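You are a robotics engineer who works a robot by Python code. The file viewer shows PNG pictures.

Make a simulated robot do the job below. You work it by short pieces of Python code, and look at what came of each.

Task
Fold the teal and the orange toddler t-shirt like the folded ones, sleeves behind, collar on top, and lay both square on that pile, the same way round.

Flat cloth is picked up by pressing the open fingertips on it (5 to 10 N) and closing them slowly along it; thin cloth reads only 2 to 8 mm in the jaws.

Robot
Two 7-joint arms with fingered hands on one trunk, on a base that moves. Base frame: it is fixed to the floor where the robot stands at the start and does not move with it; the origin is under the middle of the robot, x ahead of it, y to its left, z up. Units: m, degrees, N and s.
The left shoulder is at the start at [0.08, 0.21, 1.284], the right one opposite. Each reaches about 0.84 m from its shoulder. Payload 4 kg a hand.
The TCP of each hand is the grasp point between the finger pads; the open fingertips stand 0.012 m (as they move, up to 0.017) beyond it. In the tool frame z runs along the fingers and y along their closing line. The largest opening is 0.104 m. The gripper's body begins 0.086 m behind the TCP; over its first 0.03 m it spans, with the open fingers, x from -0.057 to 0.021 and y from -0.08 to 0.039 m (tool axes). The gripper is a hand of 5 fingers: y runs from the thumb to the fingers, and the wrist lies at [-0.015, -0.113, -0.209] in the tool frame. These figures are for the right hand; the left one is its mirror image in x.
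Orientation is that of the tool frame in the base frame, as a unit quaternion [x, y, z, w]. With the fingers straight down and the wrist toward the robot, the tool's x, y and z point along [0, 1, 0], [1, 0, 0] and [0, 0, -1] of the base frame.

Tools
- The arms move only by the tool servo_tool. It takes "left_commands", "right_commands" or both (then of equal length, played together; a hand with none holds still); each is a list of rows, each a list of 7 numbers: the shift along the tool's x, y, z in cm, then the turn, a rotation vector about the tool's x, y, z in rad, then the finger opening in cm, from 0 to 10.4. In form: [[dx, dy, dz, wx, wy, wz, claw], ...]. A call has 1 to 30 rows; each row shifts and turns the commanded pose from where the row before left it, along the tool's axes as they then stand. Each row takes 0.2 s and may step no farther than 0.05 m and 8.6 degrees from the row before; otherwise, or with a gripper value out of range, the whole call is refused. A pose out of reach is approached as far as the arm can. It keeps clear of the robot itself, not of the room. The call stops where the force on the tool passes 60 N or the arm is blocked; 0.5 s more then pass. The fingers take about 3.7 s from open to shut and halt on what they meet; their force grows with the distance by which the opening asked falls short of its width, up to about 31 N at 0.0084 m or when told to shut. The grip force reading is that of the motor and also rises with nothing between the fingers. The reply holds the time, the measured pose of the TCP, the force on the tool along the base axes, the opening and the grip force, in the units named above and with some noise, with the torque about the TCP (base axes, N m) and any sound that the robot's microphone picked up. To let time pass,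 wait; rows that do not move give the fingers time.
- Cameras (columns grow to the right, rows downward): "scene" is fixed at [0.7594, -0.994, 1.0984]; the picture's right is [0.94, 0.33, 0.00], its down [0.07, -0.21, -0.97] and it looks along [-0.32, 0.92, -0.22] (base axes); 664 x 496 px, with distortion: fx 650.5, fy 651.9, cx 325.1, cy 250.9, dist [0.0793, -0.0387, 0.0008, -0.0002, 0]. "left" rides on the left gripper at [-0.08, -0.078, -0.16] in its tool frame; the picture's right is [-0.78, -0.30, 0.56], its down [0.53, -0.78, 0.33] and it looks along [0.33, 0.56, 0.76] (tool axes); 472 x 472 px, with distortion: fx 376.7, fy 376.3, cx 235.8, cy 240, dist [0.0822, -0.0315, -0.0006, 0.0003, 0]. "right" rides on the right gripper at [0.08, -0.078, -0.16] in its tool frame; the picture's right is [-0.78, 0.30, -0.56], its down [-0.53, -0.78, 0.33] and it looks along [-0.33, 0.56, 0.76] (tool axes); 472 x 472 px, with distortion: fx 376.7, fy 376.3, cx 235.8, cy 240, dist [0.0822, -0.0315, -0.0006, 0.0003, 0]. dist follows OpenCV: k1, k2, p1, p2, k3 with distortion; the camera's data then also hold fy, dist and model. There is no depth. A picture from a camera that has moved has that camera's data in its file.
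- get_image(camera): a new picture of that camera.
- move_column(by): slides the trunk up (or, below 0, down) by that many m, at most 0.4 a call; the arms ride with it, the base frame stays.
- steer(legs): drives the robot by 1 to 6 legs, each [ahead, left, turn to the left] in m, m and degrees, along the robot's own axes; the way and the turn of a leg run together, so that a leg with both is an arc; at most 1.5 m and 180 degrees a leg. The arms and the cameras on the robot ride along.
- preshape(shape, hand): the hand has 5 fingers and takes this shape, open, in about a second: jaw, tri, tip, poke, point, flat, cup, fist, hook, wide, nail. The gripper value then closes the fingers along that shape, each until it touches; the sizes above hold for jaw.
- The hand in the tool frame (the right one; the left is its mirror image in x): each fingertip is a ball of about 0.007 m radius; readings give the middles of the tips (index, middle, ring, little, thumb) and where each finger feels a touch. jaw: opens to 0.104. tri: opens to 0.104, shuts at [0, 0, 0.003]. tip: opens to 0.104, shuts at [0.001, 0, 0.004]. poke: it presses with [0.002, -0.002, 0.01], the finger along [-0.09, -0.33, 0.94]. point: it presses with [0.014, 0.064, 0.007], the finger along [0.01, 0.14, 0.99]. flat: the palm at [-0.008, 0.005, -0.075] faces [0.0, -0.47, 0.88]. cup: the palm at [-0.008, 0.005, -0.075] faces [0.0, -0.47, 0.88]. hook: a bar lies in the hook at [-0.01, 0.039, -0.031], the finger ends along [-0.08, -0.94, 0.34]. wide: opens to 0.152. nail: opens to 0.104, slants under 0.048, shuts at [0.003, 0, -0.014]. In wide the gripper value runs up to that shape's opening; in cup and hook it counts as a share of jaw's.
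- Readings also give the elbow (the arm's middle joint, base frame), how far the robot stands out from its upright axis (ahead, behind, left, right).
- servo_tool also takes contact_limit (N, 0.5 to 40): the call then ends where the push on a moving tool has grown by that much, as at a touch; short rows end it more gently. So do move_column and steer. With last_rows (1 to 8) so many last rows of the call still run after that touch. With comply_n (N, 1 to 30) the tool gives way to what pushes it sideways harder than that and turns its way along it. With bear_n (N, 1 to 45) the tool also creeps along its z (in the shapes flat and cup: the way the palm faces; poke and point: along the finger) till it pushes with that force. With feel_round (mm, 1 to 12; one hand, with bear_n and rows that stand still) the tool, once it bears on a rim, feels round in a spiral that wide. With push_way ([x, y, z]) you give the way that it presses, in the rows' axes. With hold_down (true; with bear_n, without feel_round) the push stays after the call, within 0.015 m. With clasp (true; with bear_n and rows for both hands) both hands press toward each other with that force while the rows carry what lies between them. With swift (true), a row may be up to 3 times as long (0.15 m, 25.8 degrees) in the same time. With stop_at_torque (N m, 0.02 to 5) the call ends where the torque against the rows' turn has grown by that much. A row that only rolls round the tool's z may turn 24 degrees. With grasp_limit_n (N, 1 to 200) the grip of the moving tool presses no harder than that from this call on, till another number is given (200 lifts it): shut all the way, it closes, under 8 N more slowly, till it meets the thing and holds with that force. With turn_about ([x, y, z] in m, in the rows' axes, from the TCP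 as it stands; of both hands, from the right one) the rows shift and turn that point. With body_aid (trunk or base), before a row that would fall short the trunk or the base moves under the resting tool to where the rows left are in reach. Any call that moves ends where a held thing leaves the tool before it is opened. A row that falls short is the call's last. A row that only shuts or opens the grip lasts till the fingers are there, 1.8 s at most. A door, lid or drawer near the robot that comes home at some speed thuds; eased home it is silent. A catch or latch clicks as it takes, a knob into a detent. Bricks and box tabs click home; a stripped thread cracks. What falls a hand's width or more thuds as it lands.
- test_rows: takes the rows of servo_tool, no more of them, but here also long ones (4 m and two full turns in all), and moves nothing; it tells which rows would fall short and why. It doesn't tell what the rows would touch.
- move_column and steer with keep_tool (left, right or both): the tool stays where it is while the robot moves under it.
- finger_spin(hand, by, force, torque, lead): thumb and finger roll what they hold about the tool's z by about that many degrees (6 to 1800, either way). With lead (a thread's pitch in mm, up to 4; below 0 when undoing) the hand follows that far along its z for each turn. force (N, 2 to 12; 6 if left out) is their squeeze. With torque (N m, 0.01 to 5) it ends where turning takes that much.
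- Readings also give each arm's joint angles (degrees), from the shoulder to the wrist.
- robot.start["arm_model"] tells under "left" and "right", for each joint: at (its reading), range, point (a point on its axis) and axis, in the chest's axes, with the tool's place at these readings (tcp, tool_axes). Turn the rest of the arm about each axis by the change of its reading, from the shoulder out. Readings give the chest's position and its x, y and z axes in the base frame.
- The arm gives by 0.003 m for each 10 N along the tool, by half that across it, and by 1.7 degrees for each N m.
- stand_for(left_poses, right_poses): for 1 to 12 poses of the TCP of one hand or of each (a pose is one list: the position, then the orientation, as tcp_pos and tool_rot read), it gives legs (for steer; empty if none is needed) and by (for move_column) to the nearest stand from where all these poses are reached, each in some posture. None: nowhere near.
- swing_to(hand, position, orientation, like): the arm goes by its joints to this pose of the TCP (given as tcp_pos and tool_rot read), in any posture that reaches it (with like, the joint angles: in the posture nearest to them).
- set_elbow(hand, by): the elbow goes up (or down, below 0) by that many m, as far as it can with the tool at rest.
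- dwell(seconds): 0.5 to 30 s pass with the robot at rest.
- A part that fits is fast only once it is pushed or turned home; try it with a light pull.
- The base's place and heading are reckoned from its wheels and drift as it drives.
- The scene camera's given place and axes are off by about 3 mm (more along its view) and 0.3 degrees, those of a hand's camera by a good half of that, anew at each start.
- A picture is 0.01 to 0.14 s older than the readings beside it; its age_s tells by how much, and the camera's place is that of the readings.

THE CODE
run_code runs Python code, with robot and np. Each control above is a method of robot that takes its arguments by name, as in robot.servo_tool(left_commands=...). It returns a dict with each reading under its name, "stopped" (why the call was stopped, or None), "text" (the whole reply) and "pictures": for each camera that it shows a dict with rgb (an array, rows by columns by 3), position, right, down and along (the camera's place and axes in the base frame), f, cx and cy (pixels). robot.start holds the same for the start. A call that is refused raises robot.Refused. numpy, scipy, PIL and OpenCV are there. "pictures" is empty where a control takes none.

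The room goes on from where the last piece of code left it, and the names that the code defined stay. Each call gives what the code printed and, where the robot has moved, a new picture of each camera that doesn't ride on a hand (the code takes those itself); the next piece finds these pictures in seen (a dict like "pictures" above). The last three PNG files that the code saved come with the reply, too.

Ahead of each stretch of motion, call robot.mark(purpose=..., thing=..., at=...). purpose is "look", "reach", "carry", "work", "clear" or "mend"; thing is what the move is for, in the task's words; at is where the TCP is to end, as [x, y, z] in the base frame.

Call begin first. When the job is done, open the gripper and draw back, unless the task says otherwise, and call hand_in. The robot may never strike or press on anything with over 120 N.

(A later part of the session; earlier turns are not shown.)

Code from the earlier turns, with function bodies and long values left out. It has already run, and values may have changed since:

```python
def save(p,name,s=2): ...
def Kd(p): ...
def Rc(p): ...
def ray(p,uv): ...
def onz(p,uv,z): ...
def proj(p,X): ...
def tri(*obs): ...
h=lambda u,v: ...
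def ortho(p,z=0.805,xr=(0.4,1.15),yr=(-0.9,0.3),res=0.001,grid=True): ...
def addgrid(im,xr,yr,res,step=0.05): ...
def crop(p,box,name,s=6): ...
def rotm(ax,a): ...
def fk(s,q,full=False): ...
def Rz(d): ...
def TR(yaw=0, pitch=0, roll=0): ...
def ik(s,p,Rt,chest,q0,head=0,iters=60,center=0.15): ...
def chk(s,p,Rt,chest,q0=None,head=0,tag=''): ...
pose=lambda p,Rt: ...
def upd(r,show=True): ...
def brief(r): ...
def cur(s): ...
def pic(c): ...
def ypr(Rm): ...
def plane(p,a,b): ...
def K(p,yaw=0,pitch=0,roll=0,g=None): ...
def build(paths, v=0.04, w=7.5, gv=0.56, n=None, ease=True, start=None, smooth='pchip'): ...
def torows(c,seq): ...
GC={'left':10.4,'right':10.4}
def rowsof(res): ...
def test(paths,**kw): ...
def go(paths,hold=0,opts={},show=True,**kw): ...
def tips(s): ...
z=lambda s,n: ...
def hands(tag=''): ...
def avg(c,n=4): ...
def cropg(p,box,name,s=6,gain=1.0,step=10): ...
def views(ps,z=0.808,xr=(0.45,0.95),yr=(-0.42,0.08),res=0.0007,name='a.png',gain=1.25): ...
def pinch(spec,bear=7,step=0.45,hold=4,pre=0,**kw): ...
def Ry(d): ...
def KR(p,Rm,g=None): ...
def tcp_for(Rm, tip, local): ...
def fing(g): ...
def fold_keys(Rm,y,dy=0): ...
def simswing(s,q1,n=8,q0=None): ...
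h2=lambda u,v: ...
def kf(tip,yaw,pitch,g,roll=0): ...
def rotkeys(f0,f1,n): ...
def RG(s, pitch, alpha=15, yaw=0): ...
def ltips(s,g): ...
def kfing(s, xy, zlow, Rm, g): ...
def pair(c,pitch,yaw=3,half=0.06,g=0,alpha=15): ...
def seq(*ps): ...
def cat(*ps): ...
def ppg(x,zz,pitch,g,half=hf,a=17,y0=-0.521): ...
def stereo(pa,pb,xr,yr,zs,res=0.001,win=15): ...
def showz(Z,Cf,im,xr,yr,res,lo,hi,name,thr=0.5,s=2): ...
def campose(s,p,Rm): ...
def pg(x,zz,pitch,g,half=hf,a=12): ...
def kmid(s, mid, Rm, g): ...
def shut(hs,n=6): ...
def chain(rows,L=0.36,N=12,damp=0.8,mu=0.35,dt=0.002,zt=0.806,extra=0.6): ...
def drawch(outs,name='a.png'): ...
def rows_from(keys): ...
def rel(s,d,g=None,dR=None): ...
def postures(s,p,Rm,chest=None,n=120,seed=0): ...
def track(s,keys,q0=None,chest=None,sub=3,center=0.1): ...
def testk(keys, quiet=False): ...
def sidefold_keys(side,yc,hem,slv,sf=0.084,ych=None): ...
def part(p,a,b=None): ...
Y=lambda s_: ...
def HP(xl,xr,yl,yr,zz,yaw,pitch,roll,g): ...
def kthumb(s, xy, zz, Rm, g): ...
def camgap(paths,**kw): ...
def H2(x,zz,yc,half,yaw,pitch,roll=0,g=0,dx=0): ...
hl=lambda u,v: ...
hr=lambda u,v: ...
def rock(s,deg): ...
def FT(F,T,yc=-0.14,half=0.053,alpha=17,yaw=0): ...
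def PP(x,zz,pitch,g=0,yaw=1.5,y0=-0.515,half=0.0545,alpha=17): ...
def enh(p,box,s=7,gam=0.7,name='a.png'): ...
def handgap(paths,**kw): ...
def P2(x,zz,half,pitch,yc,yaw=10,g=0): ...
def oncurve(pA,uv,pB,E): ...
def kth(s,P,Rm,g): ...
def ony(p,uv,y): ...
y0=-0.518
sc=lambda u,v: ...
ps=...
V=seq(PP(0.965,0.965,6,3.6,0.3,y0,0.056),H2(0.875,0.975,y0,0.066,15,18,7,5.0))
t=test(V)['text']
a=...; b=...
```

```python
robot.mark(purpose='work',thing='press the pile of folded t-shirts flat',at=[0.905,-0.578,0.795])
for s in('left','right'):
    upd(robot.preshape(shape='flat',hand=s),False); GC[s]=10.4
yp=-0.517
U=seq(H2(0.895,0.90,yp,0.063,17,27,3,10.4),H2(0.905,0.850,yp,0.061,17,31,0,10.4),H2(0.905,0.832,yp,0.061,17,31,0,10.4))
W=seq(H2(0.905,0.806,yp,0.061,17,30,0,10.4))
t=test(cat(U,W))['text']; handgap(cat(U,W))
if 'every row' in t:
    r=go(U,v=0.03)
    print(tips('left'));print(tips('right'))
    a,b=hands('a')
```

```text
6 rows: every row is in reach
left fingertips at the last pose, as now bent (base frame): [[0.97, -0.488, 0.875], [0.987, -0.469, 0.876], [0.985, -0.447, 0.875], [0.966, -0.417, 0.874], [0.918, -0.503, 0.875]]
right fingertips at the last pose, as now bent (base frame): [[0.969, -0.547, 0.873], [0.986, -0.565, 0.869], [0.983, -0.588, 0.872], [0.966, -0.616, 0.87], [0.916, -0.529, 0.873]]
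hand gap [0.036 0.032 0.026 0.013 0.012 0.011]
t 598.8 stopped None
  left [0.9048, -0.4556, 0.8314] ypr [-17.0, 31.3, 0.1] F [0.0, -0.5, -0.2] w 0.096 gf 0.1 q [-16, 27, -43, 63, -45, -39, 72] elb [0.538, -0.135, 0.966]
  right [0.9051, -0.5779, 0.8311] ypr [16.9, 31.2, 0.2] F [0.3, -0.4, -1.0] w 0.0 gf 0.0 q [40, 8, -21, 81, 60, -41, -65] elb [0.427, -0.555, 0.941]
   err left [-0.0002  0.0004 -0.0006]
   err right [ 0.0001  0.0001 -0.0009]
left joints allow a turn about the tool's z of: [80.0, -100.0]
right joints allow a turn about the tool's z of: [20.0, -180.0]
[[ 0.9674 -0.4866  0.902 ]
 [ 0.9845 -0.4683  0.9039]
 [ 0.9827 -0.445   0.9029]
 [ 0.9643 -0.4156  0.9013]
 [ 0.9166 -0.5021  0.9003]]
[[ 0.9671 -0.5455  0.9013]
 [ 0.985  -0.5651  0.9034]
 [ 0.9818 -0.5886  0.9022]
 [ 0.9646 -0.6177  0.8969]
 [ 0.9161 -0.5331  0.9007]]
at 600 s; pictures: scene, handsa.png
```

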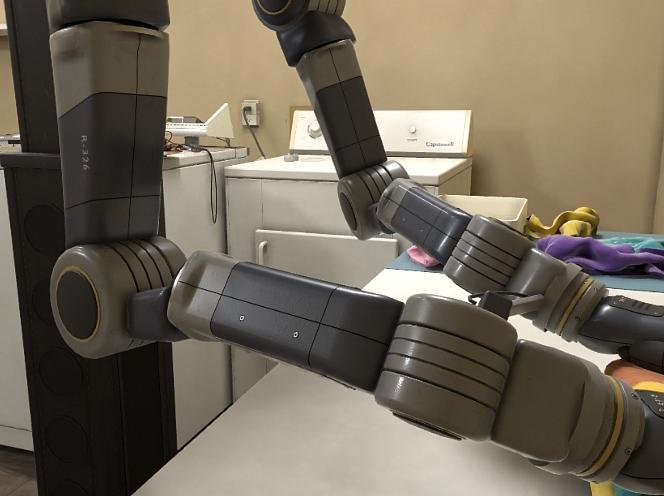

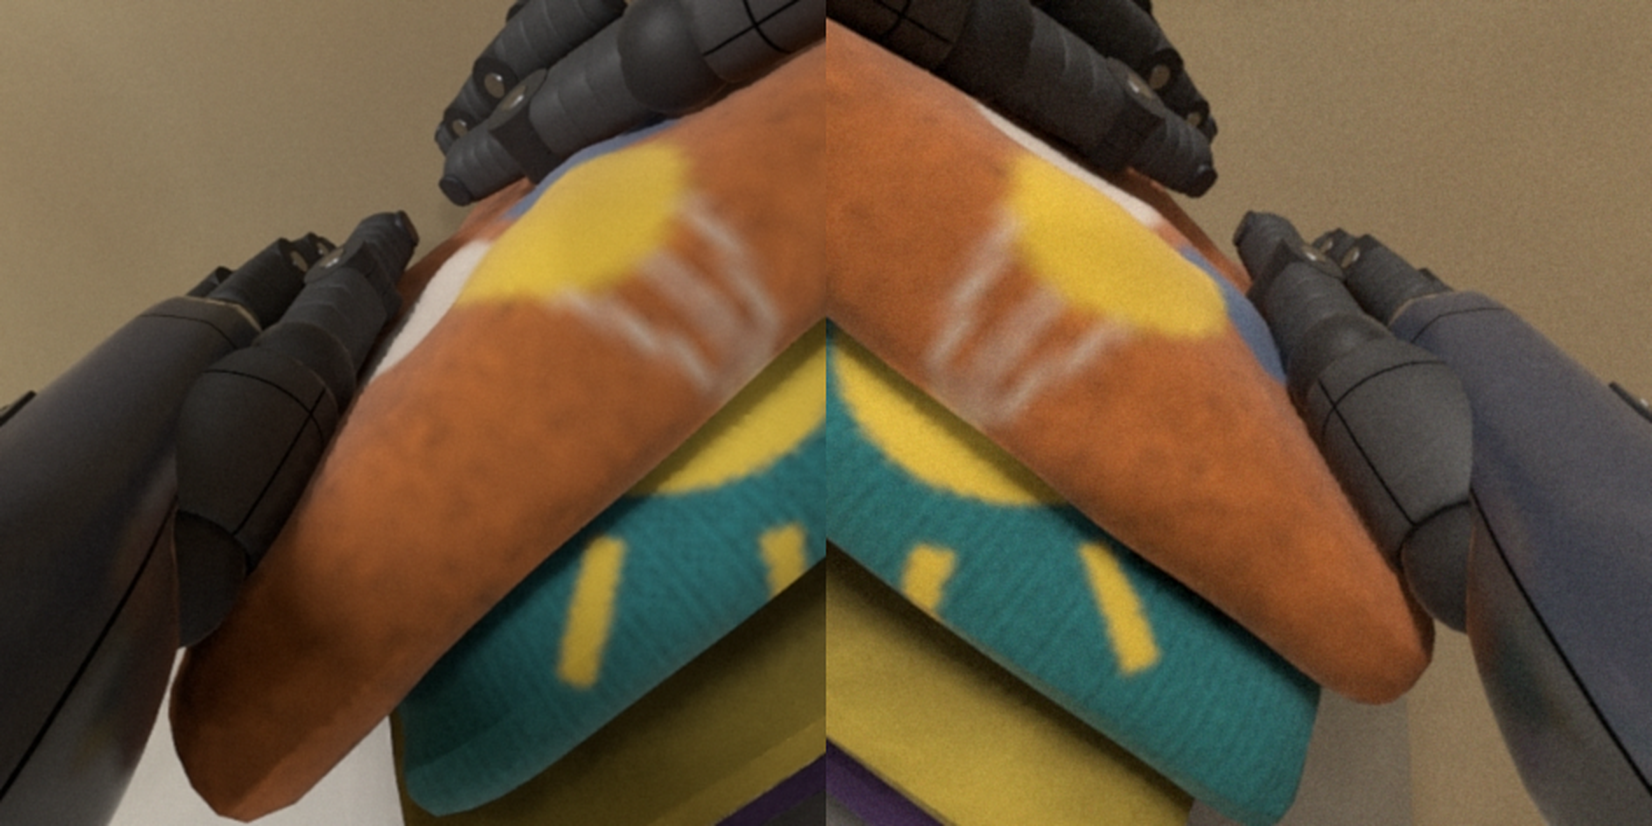

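```python
W=seq(H2(0.904,0.808,yp,0.0605,17,30.5,0,10.4))
r=go(W,hold=8,v=0.008,opts=dict(bear_n=9))
print(tips('left'));print(tips('right'))
a,b=hands('a')
```

```text
t 607.5 stopped None
  left [0.9055, -0.4573, 0.8002] ypr [-16.3, 30.3, -1.3] F [2.2, 0.4, 9.2] w 0.096 gf 0.3 q [-18, 28, -42, 56, -49, -35, 80] elb [0.54, -0.141, 0.968]
  right [0.9048, -0.5772, 0.802] ypr [17.1, 30.5, -0.1] F [0.4, -1.4, 9.0] w 0.0 gf 0.0 q [39, 8, -21, 75, 65, -38, -71] elb [0.429, -0.556, 0.941]
   err left [ 0.0015 -0.0008 -0.0078]
   err right [ 0.0008  0.0003 -0.006 ]
left joints allow a turn about the tool's z of: [140.0, -80.0]
right joints allow a turn about the tool's z of: [20.0, -180.0]
[[ 0.9695 -0.4872  0.8699]
 [ 0.9868 -0.469   0.8712]
 [ 0.9849 -0.4456  0.8698]
 [ 0.9665 -0.4163  0.8682]
 [ 0.9169 -0.5015  0.8695]]
[[ 0.9675 -0.5442  0.8713]
 [ 0.9861 -0.5641  0.8721]
 [ 0.9822 -0.5873  0.8724]
 [ 0.9651 -0.6164  0.8675]
 [ 0.918  -0.5326  0.8713]]
at 608 s; pictures: scene, handsa.png
```

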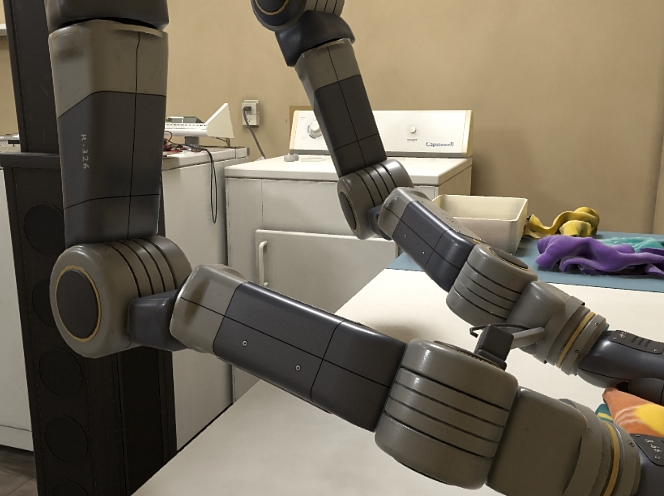

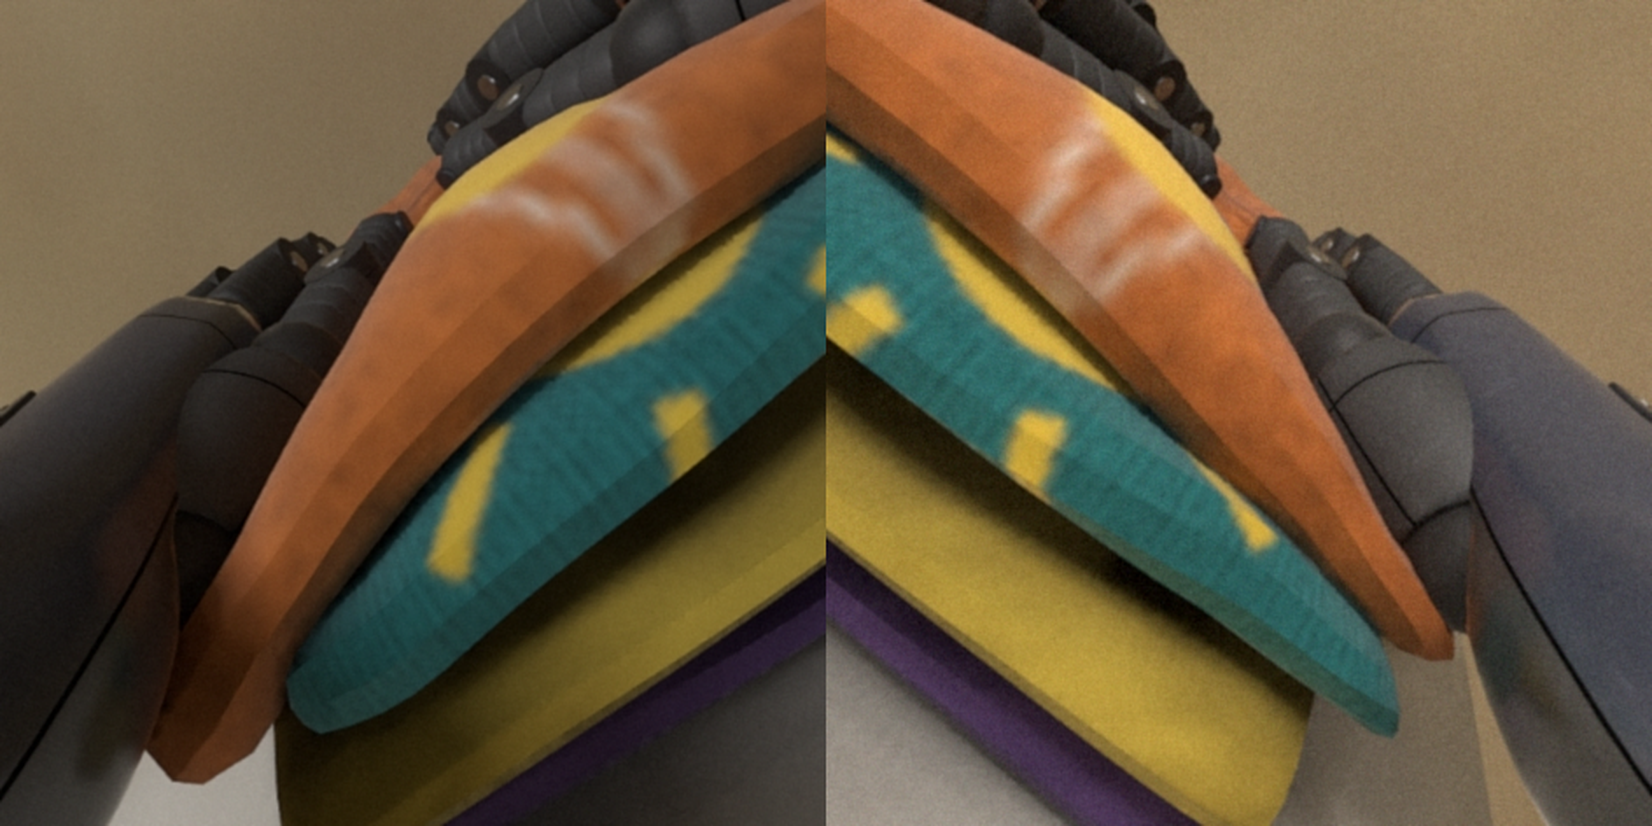

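```python
print(cur if not callable(cur) else (cur('left'),cur('right')))
```

```text
((array([ 0.9055, -0.4573,  0.8002]), array([[ 0.29222383,  0.82819898,  0.47821719],
       [ 0.95614621, -0.2426907 , -0.16396841],
       [-0.01973961,  0.50516103, -0.86279933]]), 9.6), (array([ 0.9048, -0.5772,  0.802 ]), array([[-0.29381449,  0.82330958,  0.48562783],
       [ 0.95586065,  0.25405757,  0.14759797],
       [-0.0018586 ,  0.50755896, -0.86161502]]), 0.0))
at 608 s; pictures: none, as the robot has not moved
```

```python
U=seq(H2(0.904,0.86,-0.517,0.061,17,31,0,10.4),H2(0.86,0.93,-0.517,0.064,16,24,4,10.4),H2(0.78,1.0,-0.50,0.075,15,15,6,10.4))
r=test(U); handgap(U); print(GC)
```

```text
8 rows: every row is in reach
left fingertips at the last pose, as now bent (base frame): [[0.859, -0.46, 1.044], [0.876, -0.442, 1.04], [0.873, -0.419, 1.04], [0.856, -0.389, 1.043], [0.809, -0.475, 1.057]]
right fingertips at the last pose, as now bent (base frame): [[0.861, -0.543, 1.044], [0.878, -0.562, 1.04], [0.874, -0.586, 1.039], [0.856, -0.614, 1.04], [0.812, -0.533, 1.058]]
hand gap [0.012 0.012 0.017 0.025 0.03  0.035 0.042 0.046]
{'left': 10.4, 'right': 10.4}
at 608 s; pictures: scene
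```

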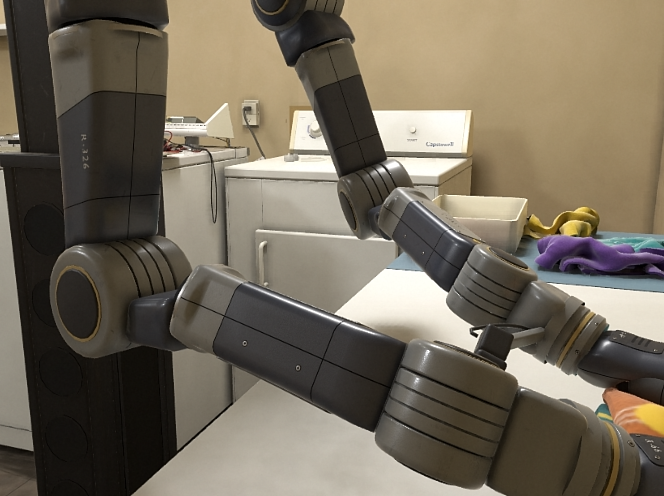

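```python
robot.mark(purpose='clear',thing='pile of folded t-shirts',at=[0.78,-0.50,1.0])
r=go(U,v=0.03)
a,b=hands('a')
views([a,b],z=0.885,xr=(0.76,1.08),yr=(-0.66,-0.38),res=0.0004)
```

```text
t 610.5 stopped None
  left [0.7782, -0.4282, 0.9931] ypr [-15.4, 15.2, -4.8] F [0.2, -0.9, -0.5] w 0.096 gf 0.1 q [-16, 28, -40, 107, -13, -86, 42] elb [0.545, -0.139, 0.969]
  right [0.7794, -0.5745, 0.9944] ypr [14.7, 15.1, 5.7] F [1.3, -0.4, -0.3] w 0.0 gf 0.1 q [43, 12, -16, 122, 38, -91, -23] elb [0.442, -0.569, 0.943]
   err left [-0.0018 -0.0032 -0.0069]
   err right [-0.0006  0.0005 -0.0056]
left joints allow a turn about the tool's z of: [230.0, -170.0]
right joints allow a turn about the tool's z of: [80.0, -200.0]
at 611 s; pictures: scene, handsa.png, a.png
```

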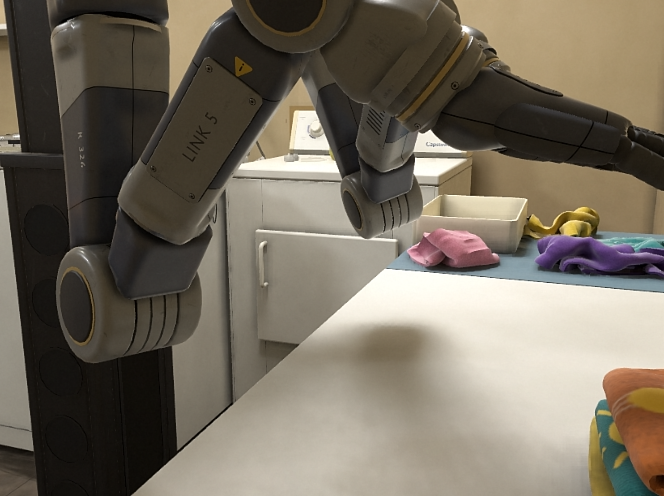

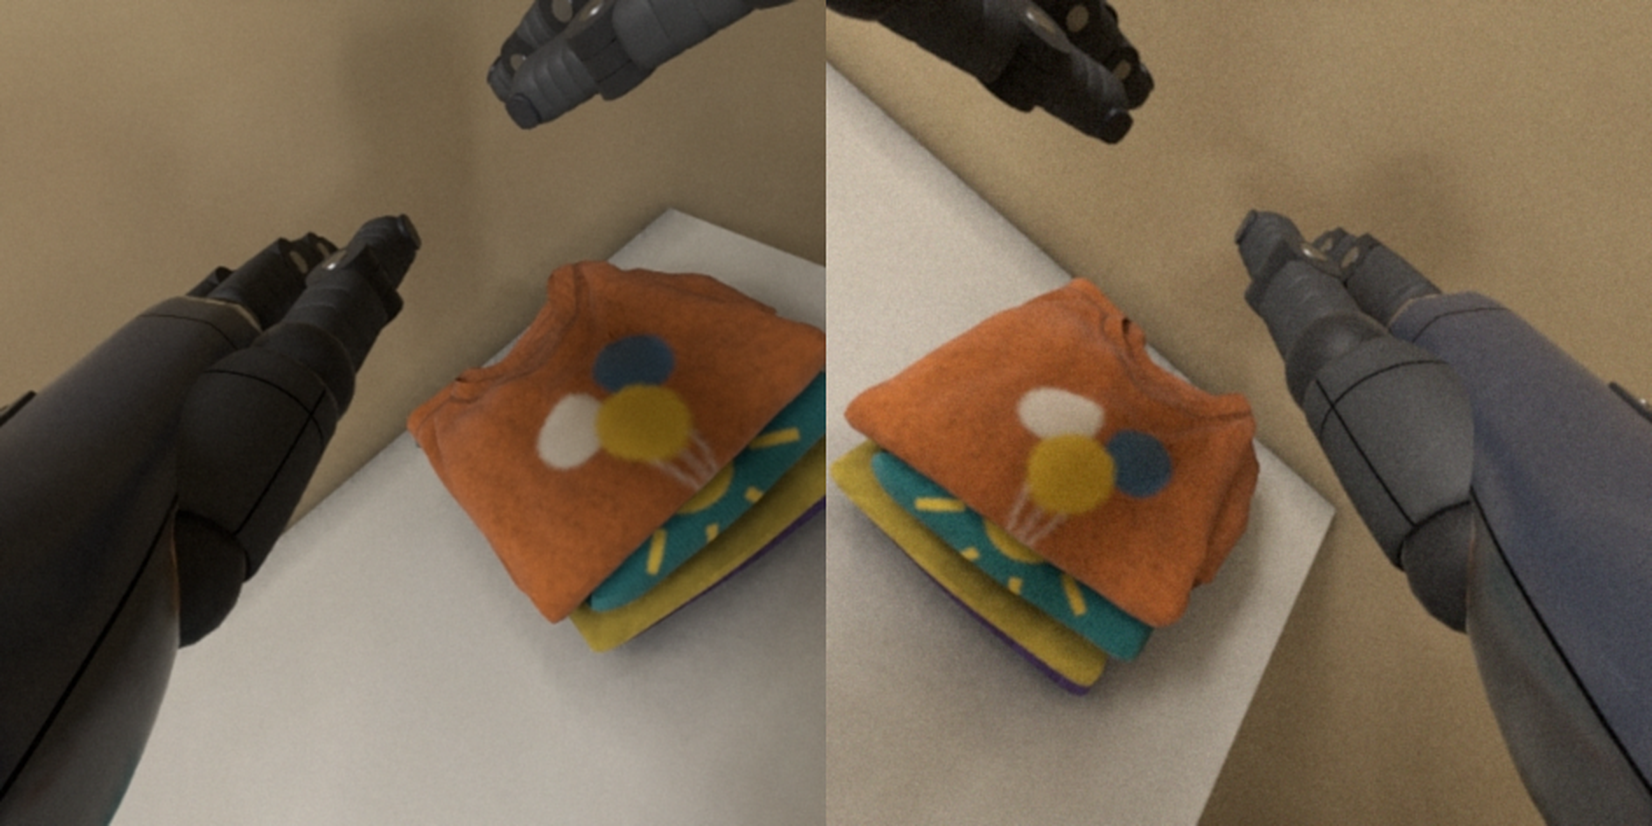

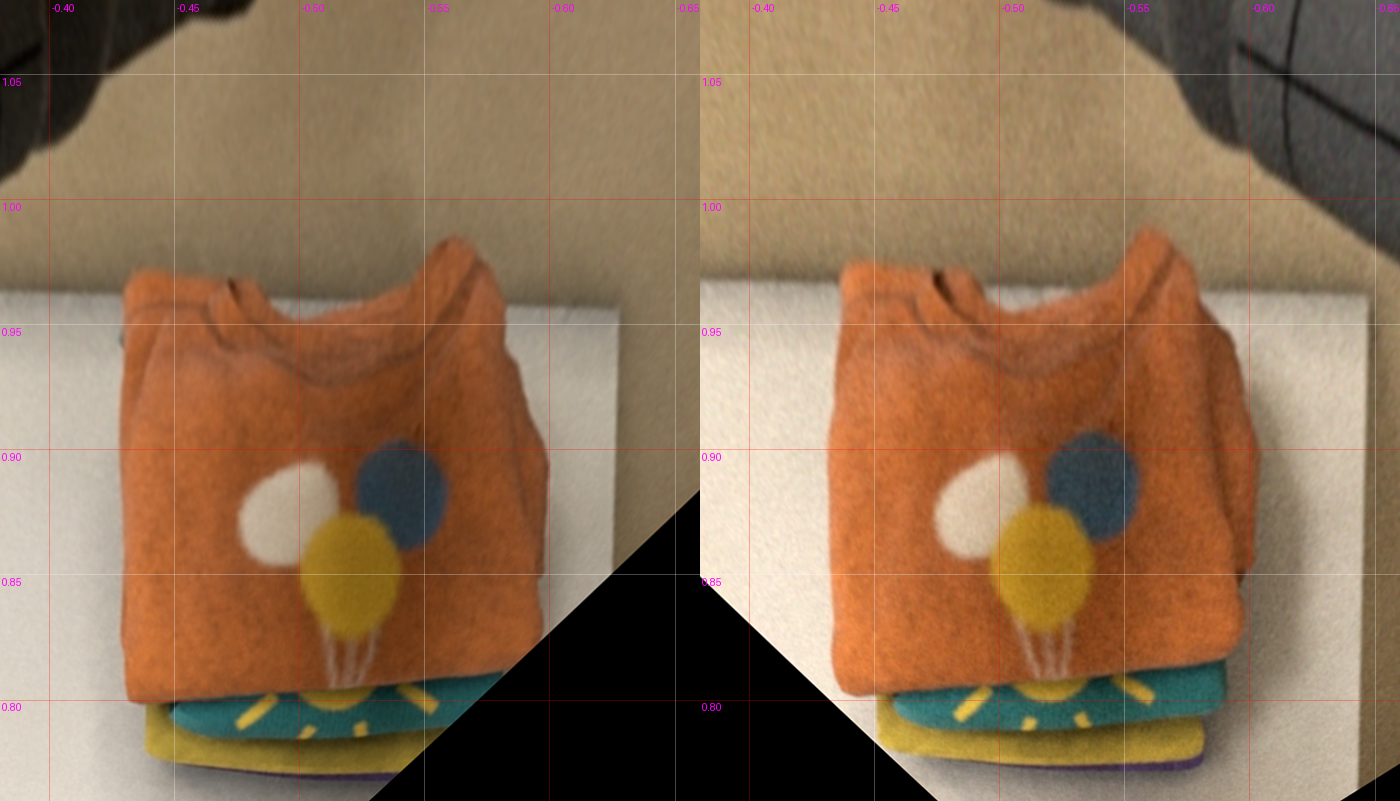

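```python
print(r['text'])
k=472/826
pts={'orange near-left':((556,622),(846-826,413)),
     'teal near-left':((590,603),(874-826,458)),
     'yellow near-left':((597,651),(832-826,480)),
     'orange left shoulder':((411,412),(1078-826,279)),
     'orange right shoulder':((578,263),(1250-826,400)),
     'yellow balloon':((644,424),(1070-826,474))}
for n,(pa,pb) in pts.items():
    try: print(n,tri(a,(pa[0]*k,pa[1]*k),b,(pb[0]*k,pb[1]*k)))
    except Exception as e: print(n,'ERR',e); break
```

```text
time_s: 610.5
left_tcp_pos: [0.7782, -0.4282, 0.9931]
left_tool_rot: [0.791, 0.596, 0.047, 0.13]
left_ft_force: [0.2, -0.9, -0.5]
left_wrist_torque: [0.14, -0.02, -0.09]
left_grip_width: 0.096
left_gripper_force: 0.1
left_shape: flat
left_fingertips: [[-0.0113, 0.0955, -0.0246], [0.0112, 0.106, -0.0205], [0.033, 0.0981, -0.024], [0.0557, 0.0749, -0.0362], [-0.0409, 0.0559, -0.0464]]
left_joint angles: [-16.2, 28.4, -40.0, 106.6, -13.1, -86.1, 41.8]
left_elbow: [0.545, -0.139, 0.969]
right_tcp_pos: [0.7794, -0.5745, 0.9944]
right_tool_rot: [0.6, 0.788, 0.134, 0.041]
right_ft_force: [1.3, -0.4, -0.3]
right_wrist_torque: [0.15, 0.06, 0.18]
right_grip_width: 0.0
right_gripper_force: 0.1
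right_shape: flat
right_fingertips: [[0.013, 0.0952, -0.0244], [-0.0115, 0.1058, -0.019], [-0.0325, 0.0969, -0.0245], [-0.0538, 0.0727, -0.033], [0.0399, 0.0573, -0.0469]]
right_joint angles: [42.8, 12.3, -16.4, 122.2, 38.4, -90.8, -23.4]
right_elbow: [0.442, -0.569, 0.943]
left joints allow a turn about the tool's z of: [230.0, -170.0]
right joints allow a turn about the tool's z of: [80.0, -200.0]
trunk travel left (down, up): [-0.615, 0.225]
robot x, y, heading: [0.3309, -0.3255, -0.4]
stands out: [0.56, 0.27, 0.29, 0.38]
chest position: [0.3376, -0.3244, 1.2404]
chest axes: [[1.0, -0.0081, -0.0019], [0.0081, 1.0, 0.0008], [0.0019, -0.0008, 1.0]]
orange near-left ERR too many values to unpack (expected 2)
at 611 s; pictures: none, as the robot has not moved
```

```python
for n,(pa,pb) in pts.items():
    X,e=tri((a,(pa[0]*k,pa[1]*k)),(b,(pb[0]*k,pb[1]*k))); print(n,X.round(3),e)
```

```text
orange near-left [ 0.812 -0.431  0.869] [0.0023, 0.0023]
teal near-left [ 0.817 -0.447  0.85 ] [0.0001, 0.0001]
yellow near-left [ 0.816 -0.433  0.815] [0.0001, 0.0001]
orange left shoulder [ 0.971 -0.437  0.885] [0.0008, 0.0008]
orange right shoulder [ 0.942 -0.562  0.914] [0.0045, 0.0045]
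yellow balloon [ 0.842 -0.518  0.894] [0.0016, 0.0016]
at 611 s; pictures: none, as the robot has not moved
```

```python
robot.mark(purpose='clear',thing='pile of folded t-shirts',at=[0.779,-0.575,0.994])
r=robot.preshape(shape='jaw',hand='right'); upd(r,False)
print(r['stopped'],r['left_grip_width'],r['right_grip_width'],r['right_ft_force'],r['right_fingertips'])
a,b=hands('a')
views([a,b],z=0.885,xr=(0.76,1.08),yr=(-0.66,-0.38),res=0.0004)
```

```text
None 0.096 0.0993 [1.3, -0.5, -0.2] [[0.0061, 0.059, 0.0029], [-0.011, 0.0622, 0.004], [-0.028, 0.0622, -0.0006], [-0.0455, 0.0605, -0.0221], [0.0082, -0.053, 0.0036]]
at 611 s; pictures: scene, handsa.png, a.png
```

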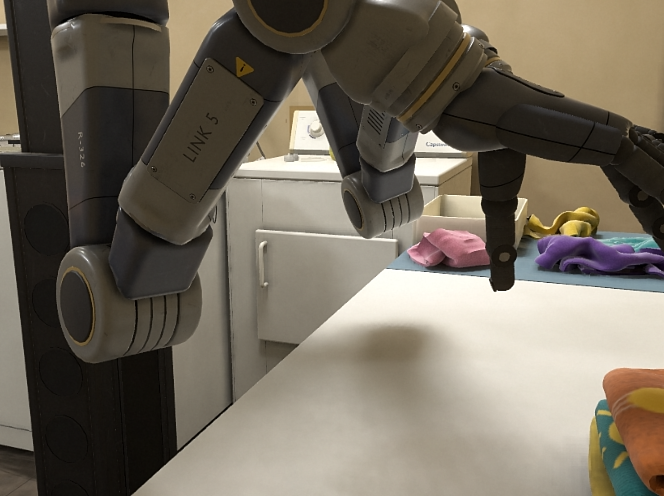

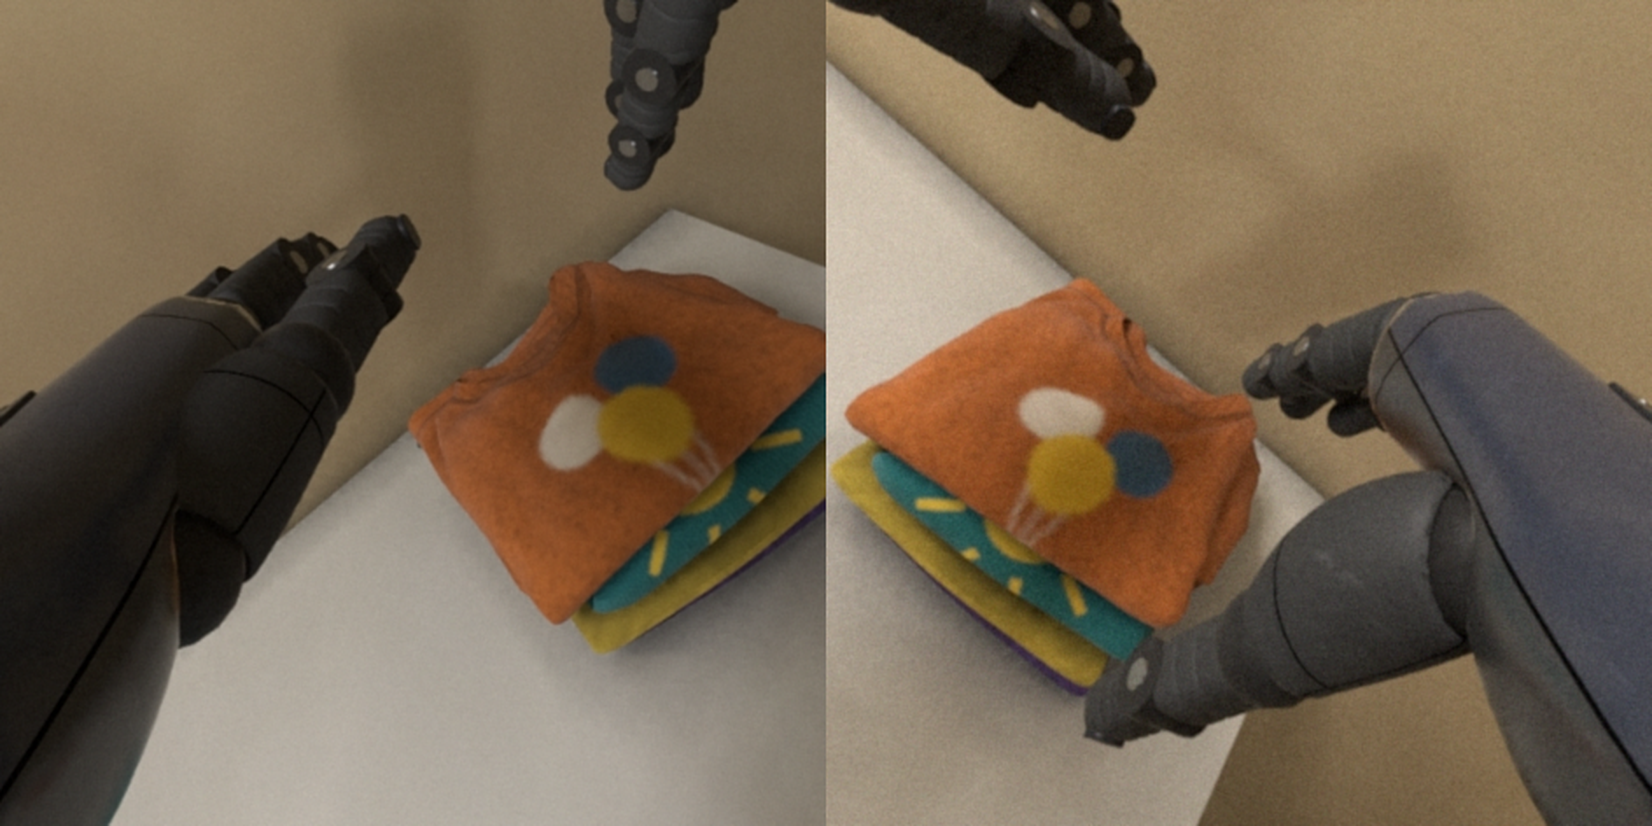

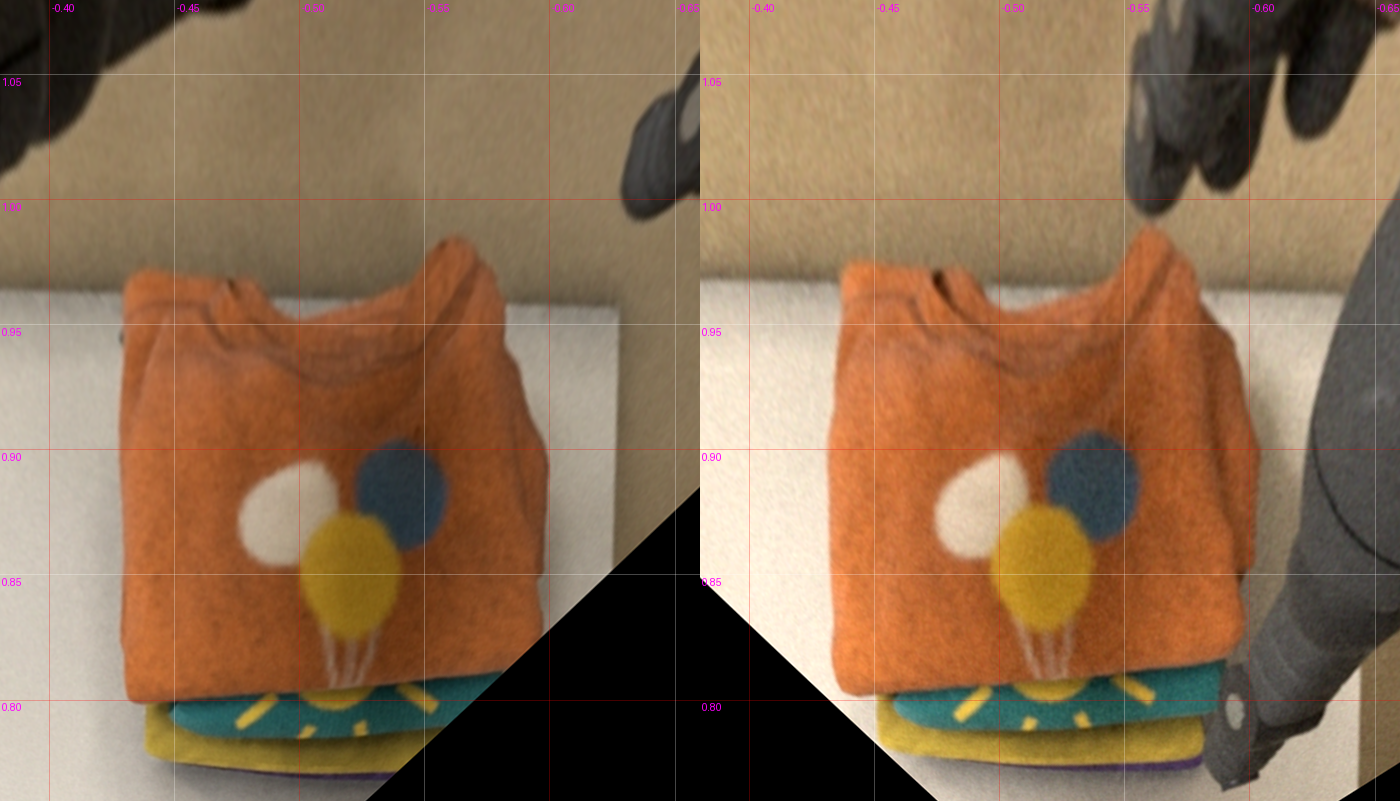

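Request:
hand_in()

```text
Handed in.
```

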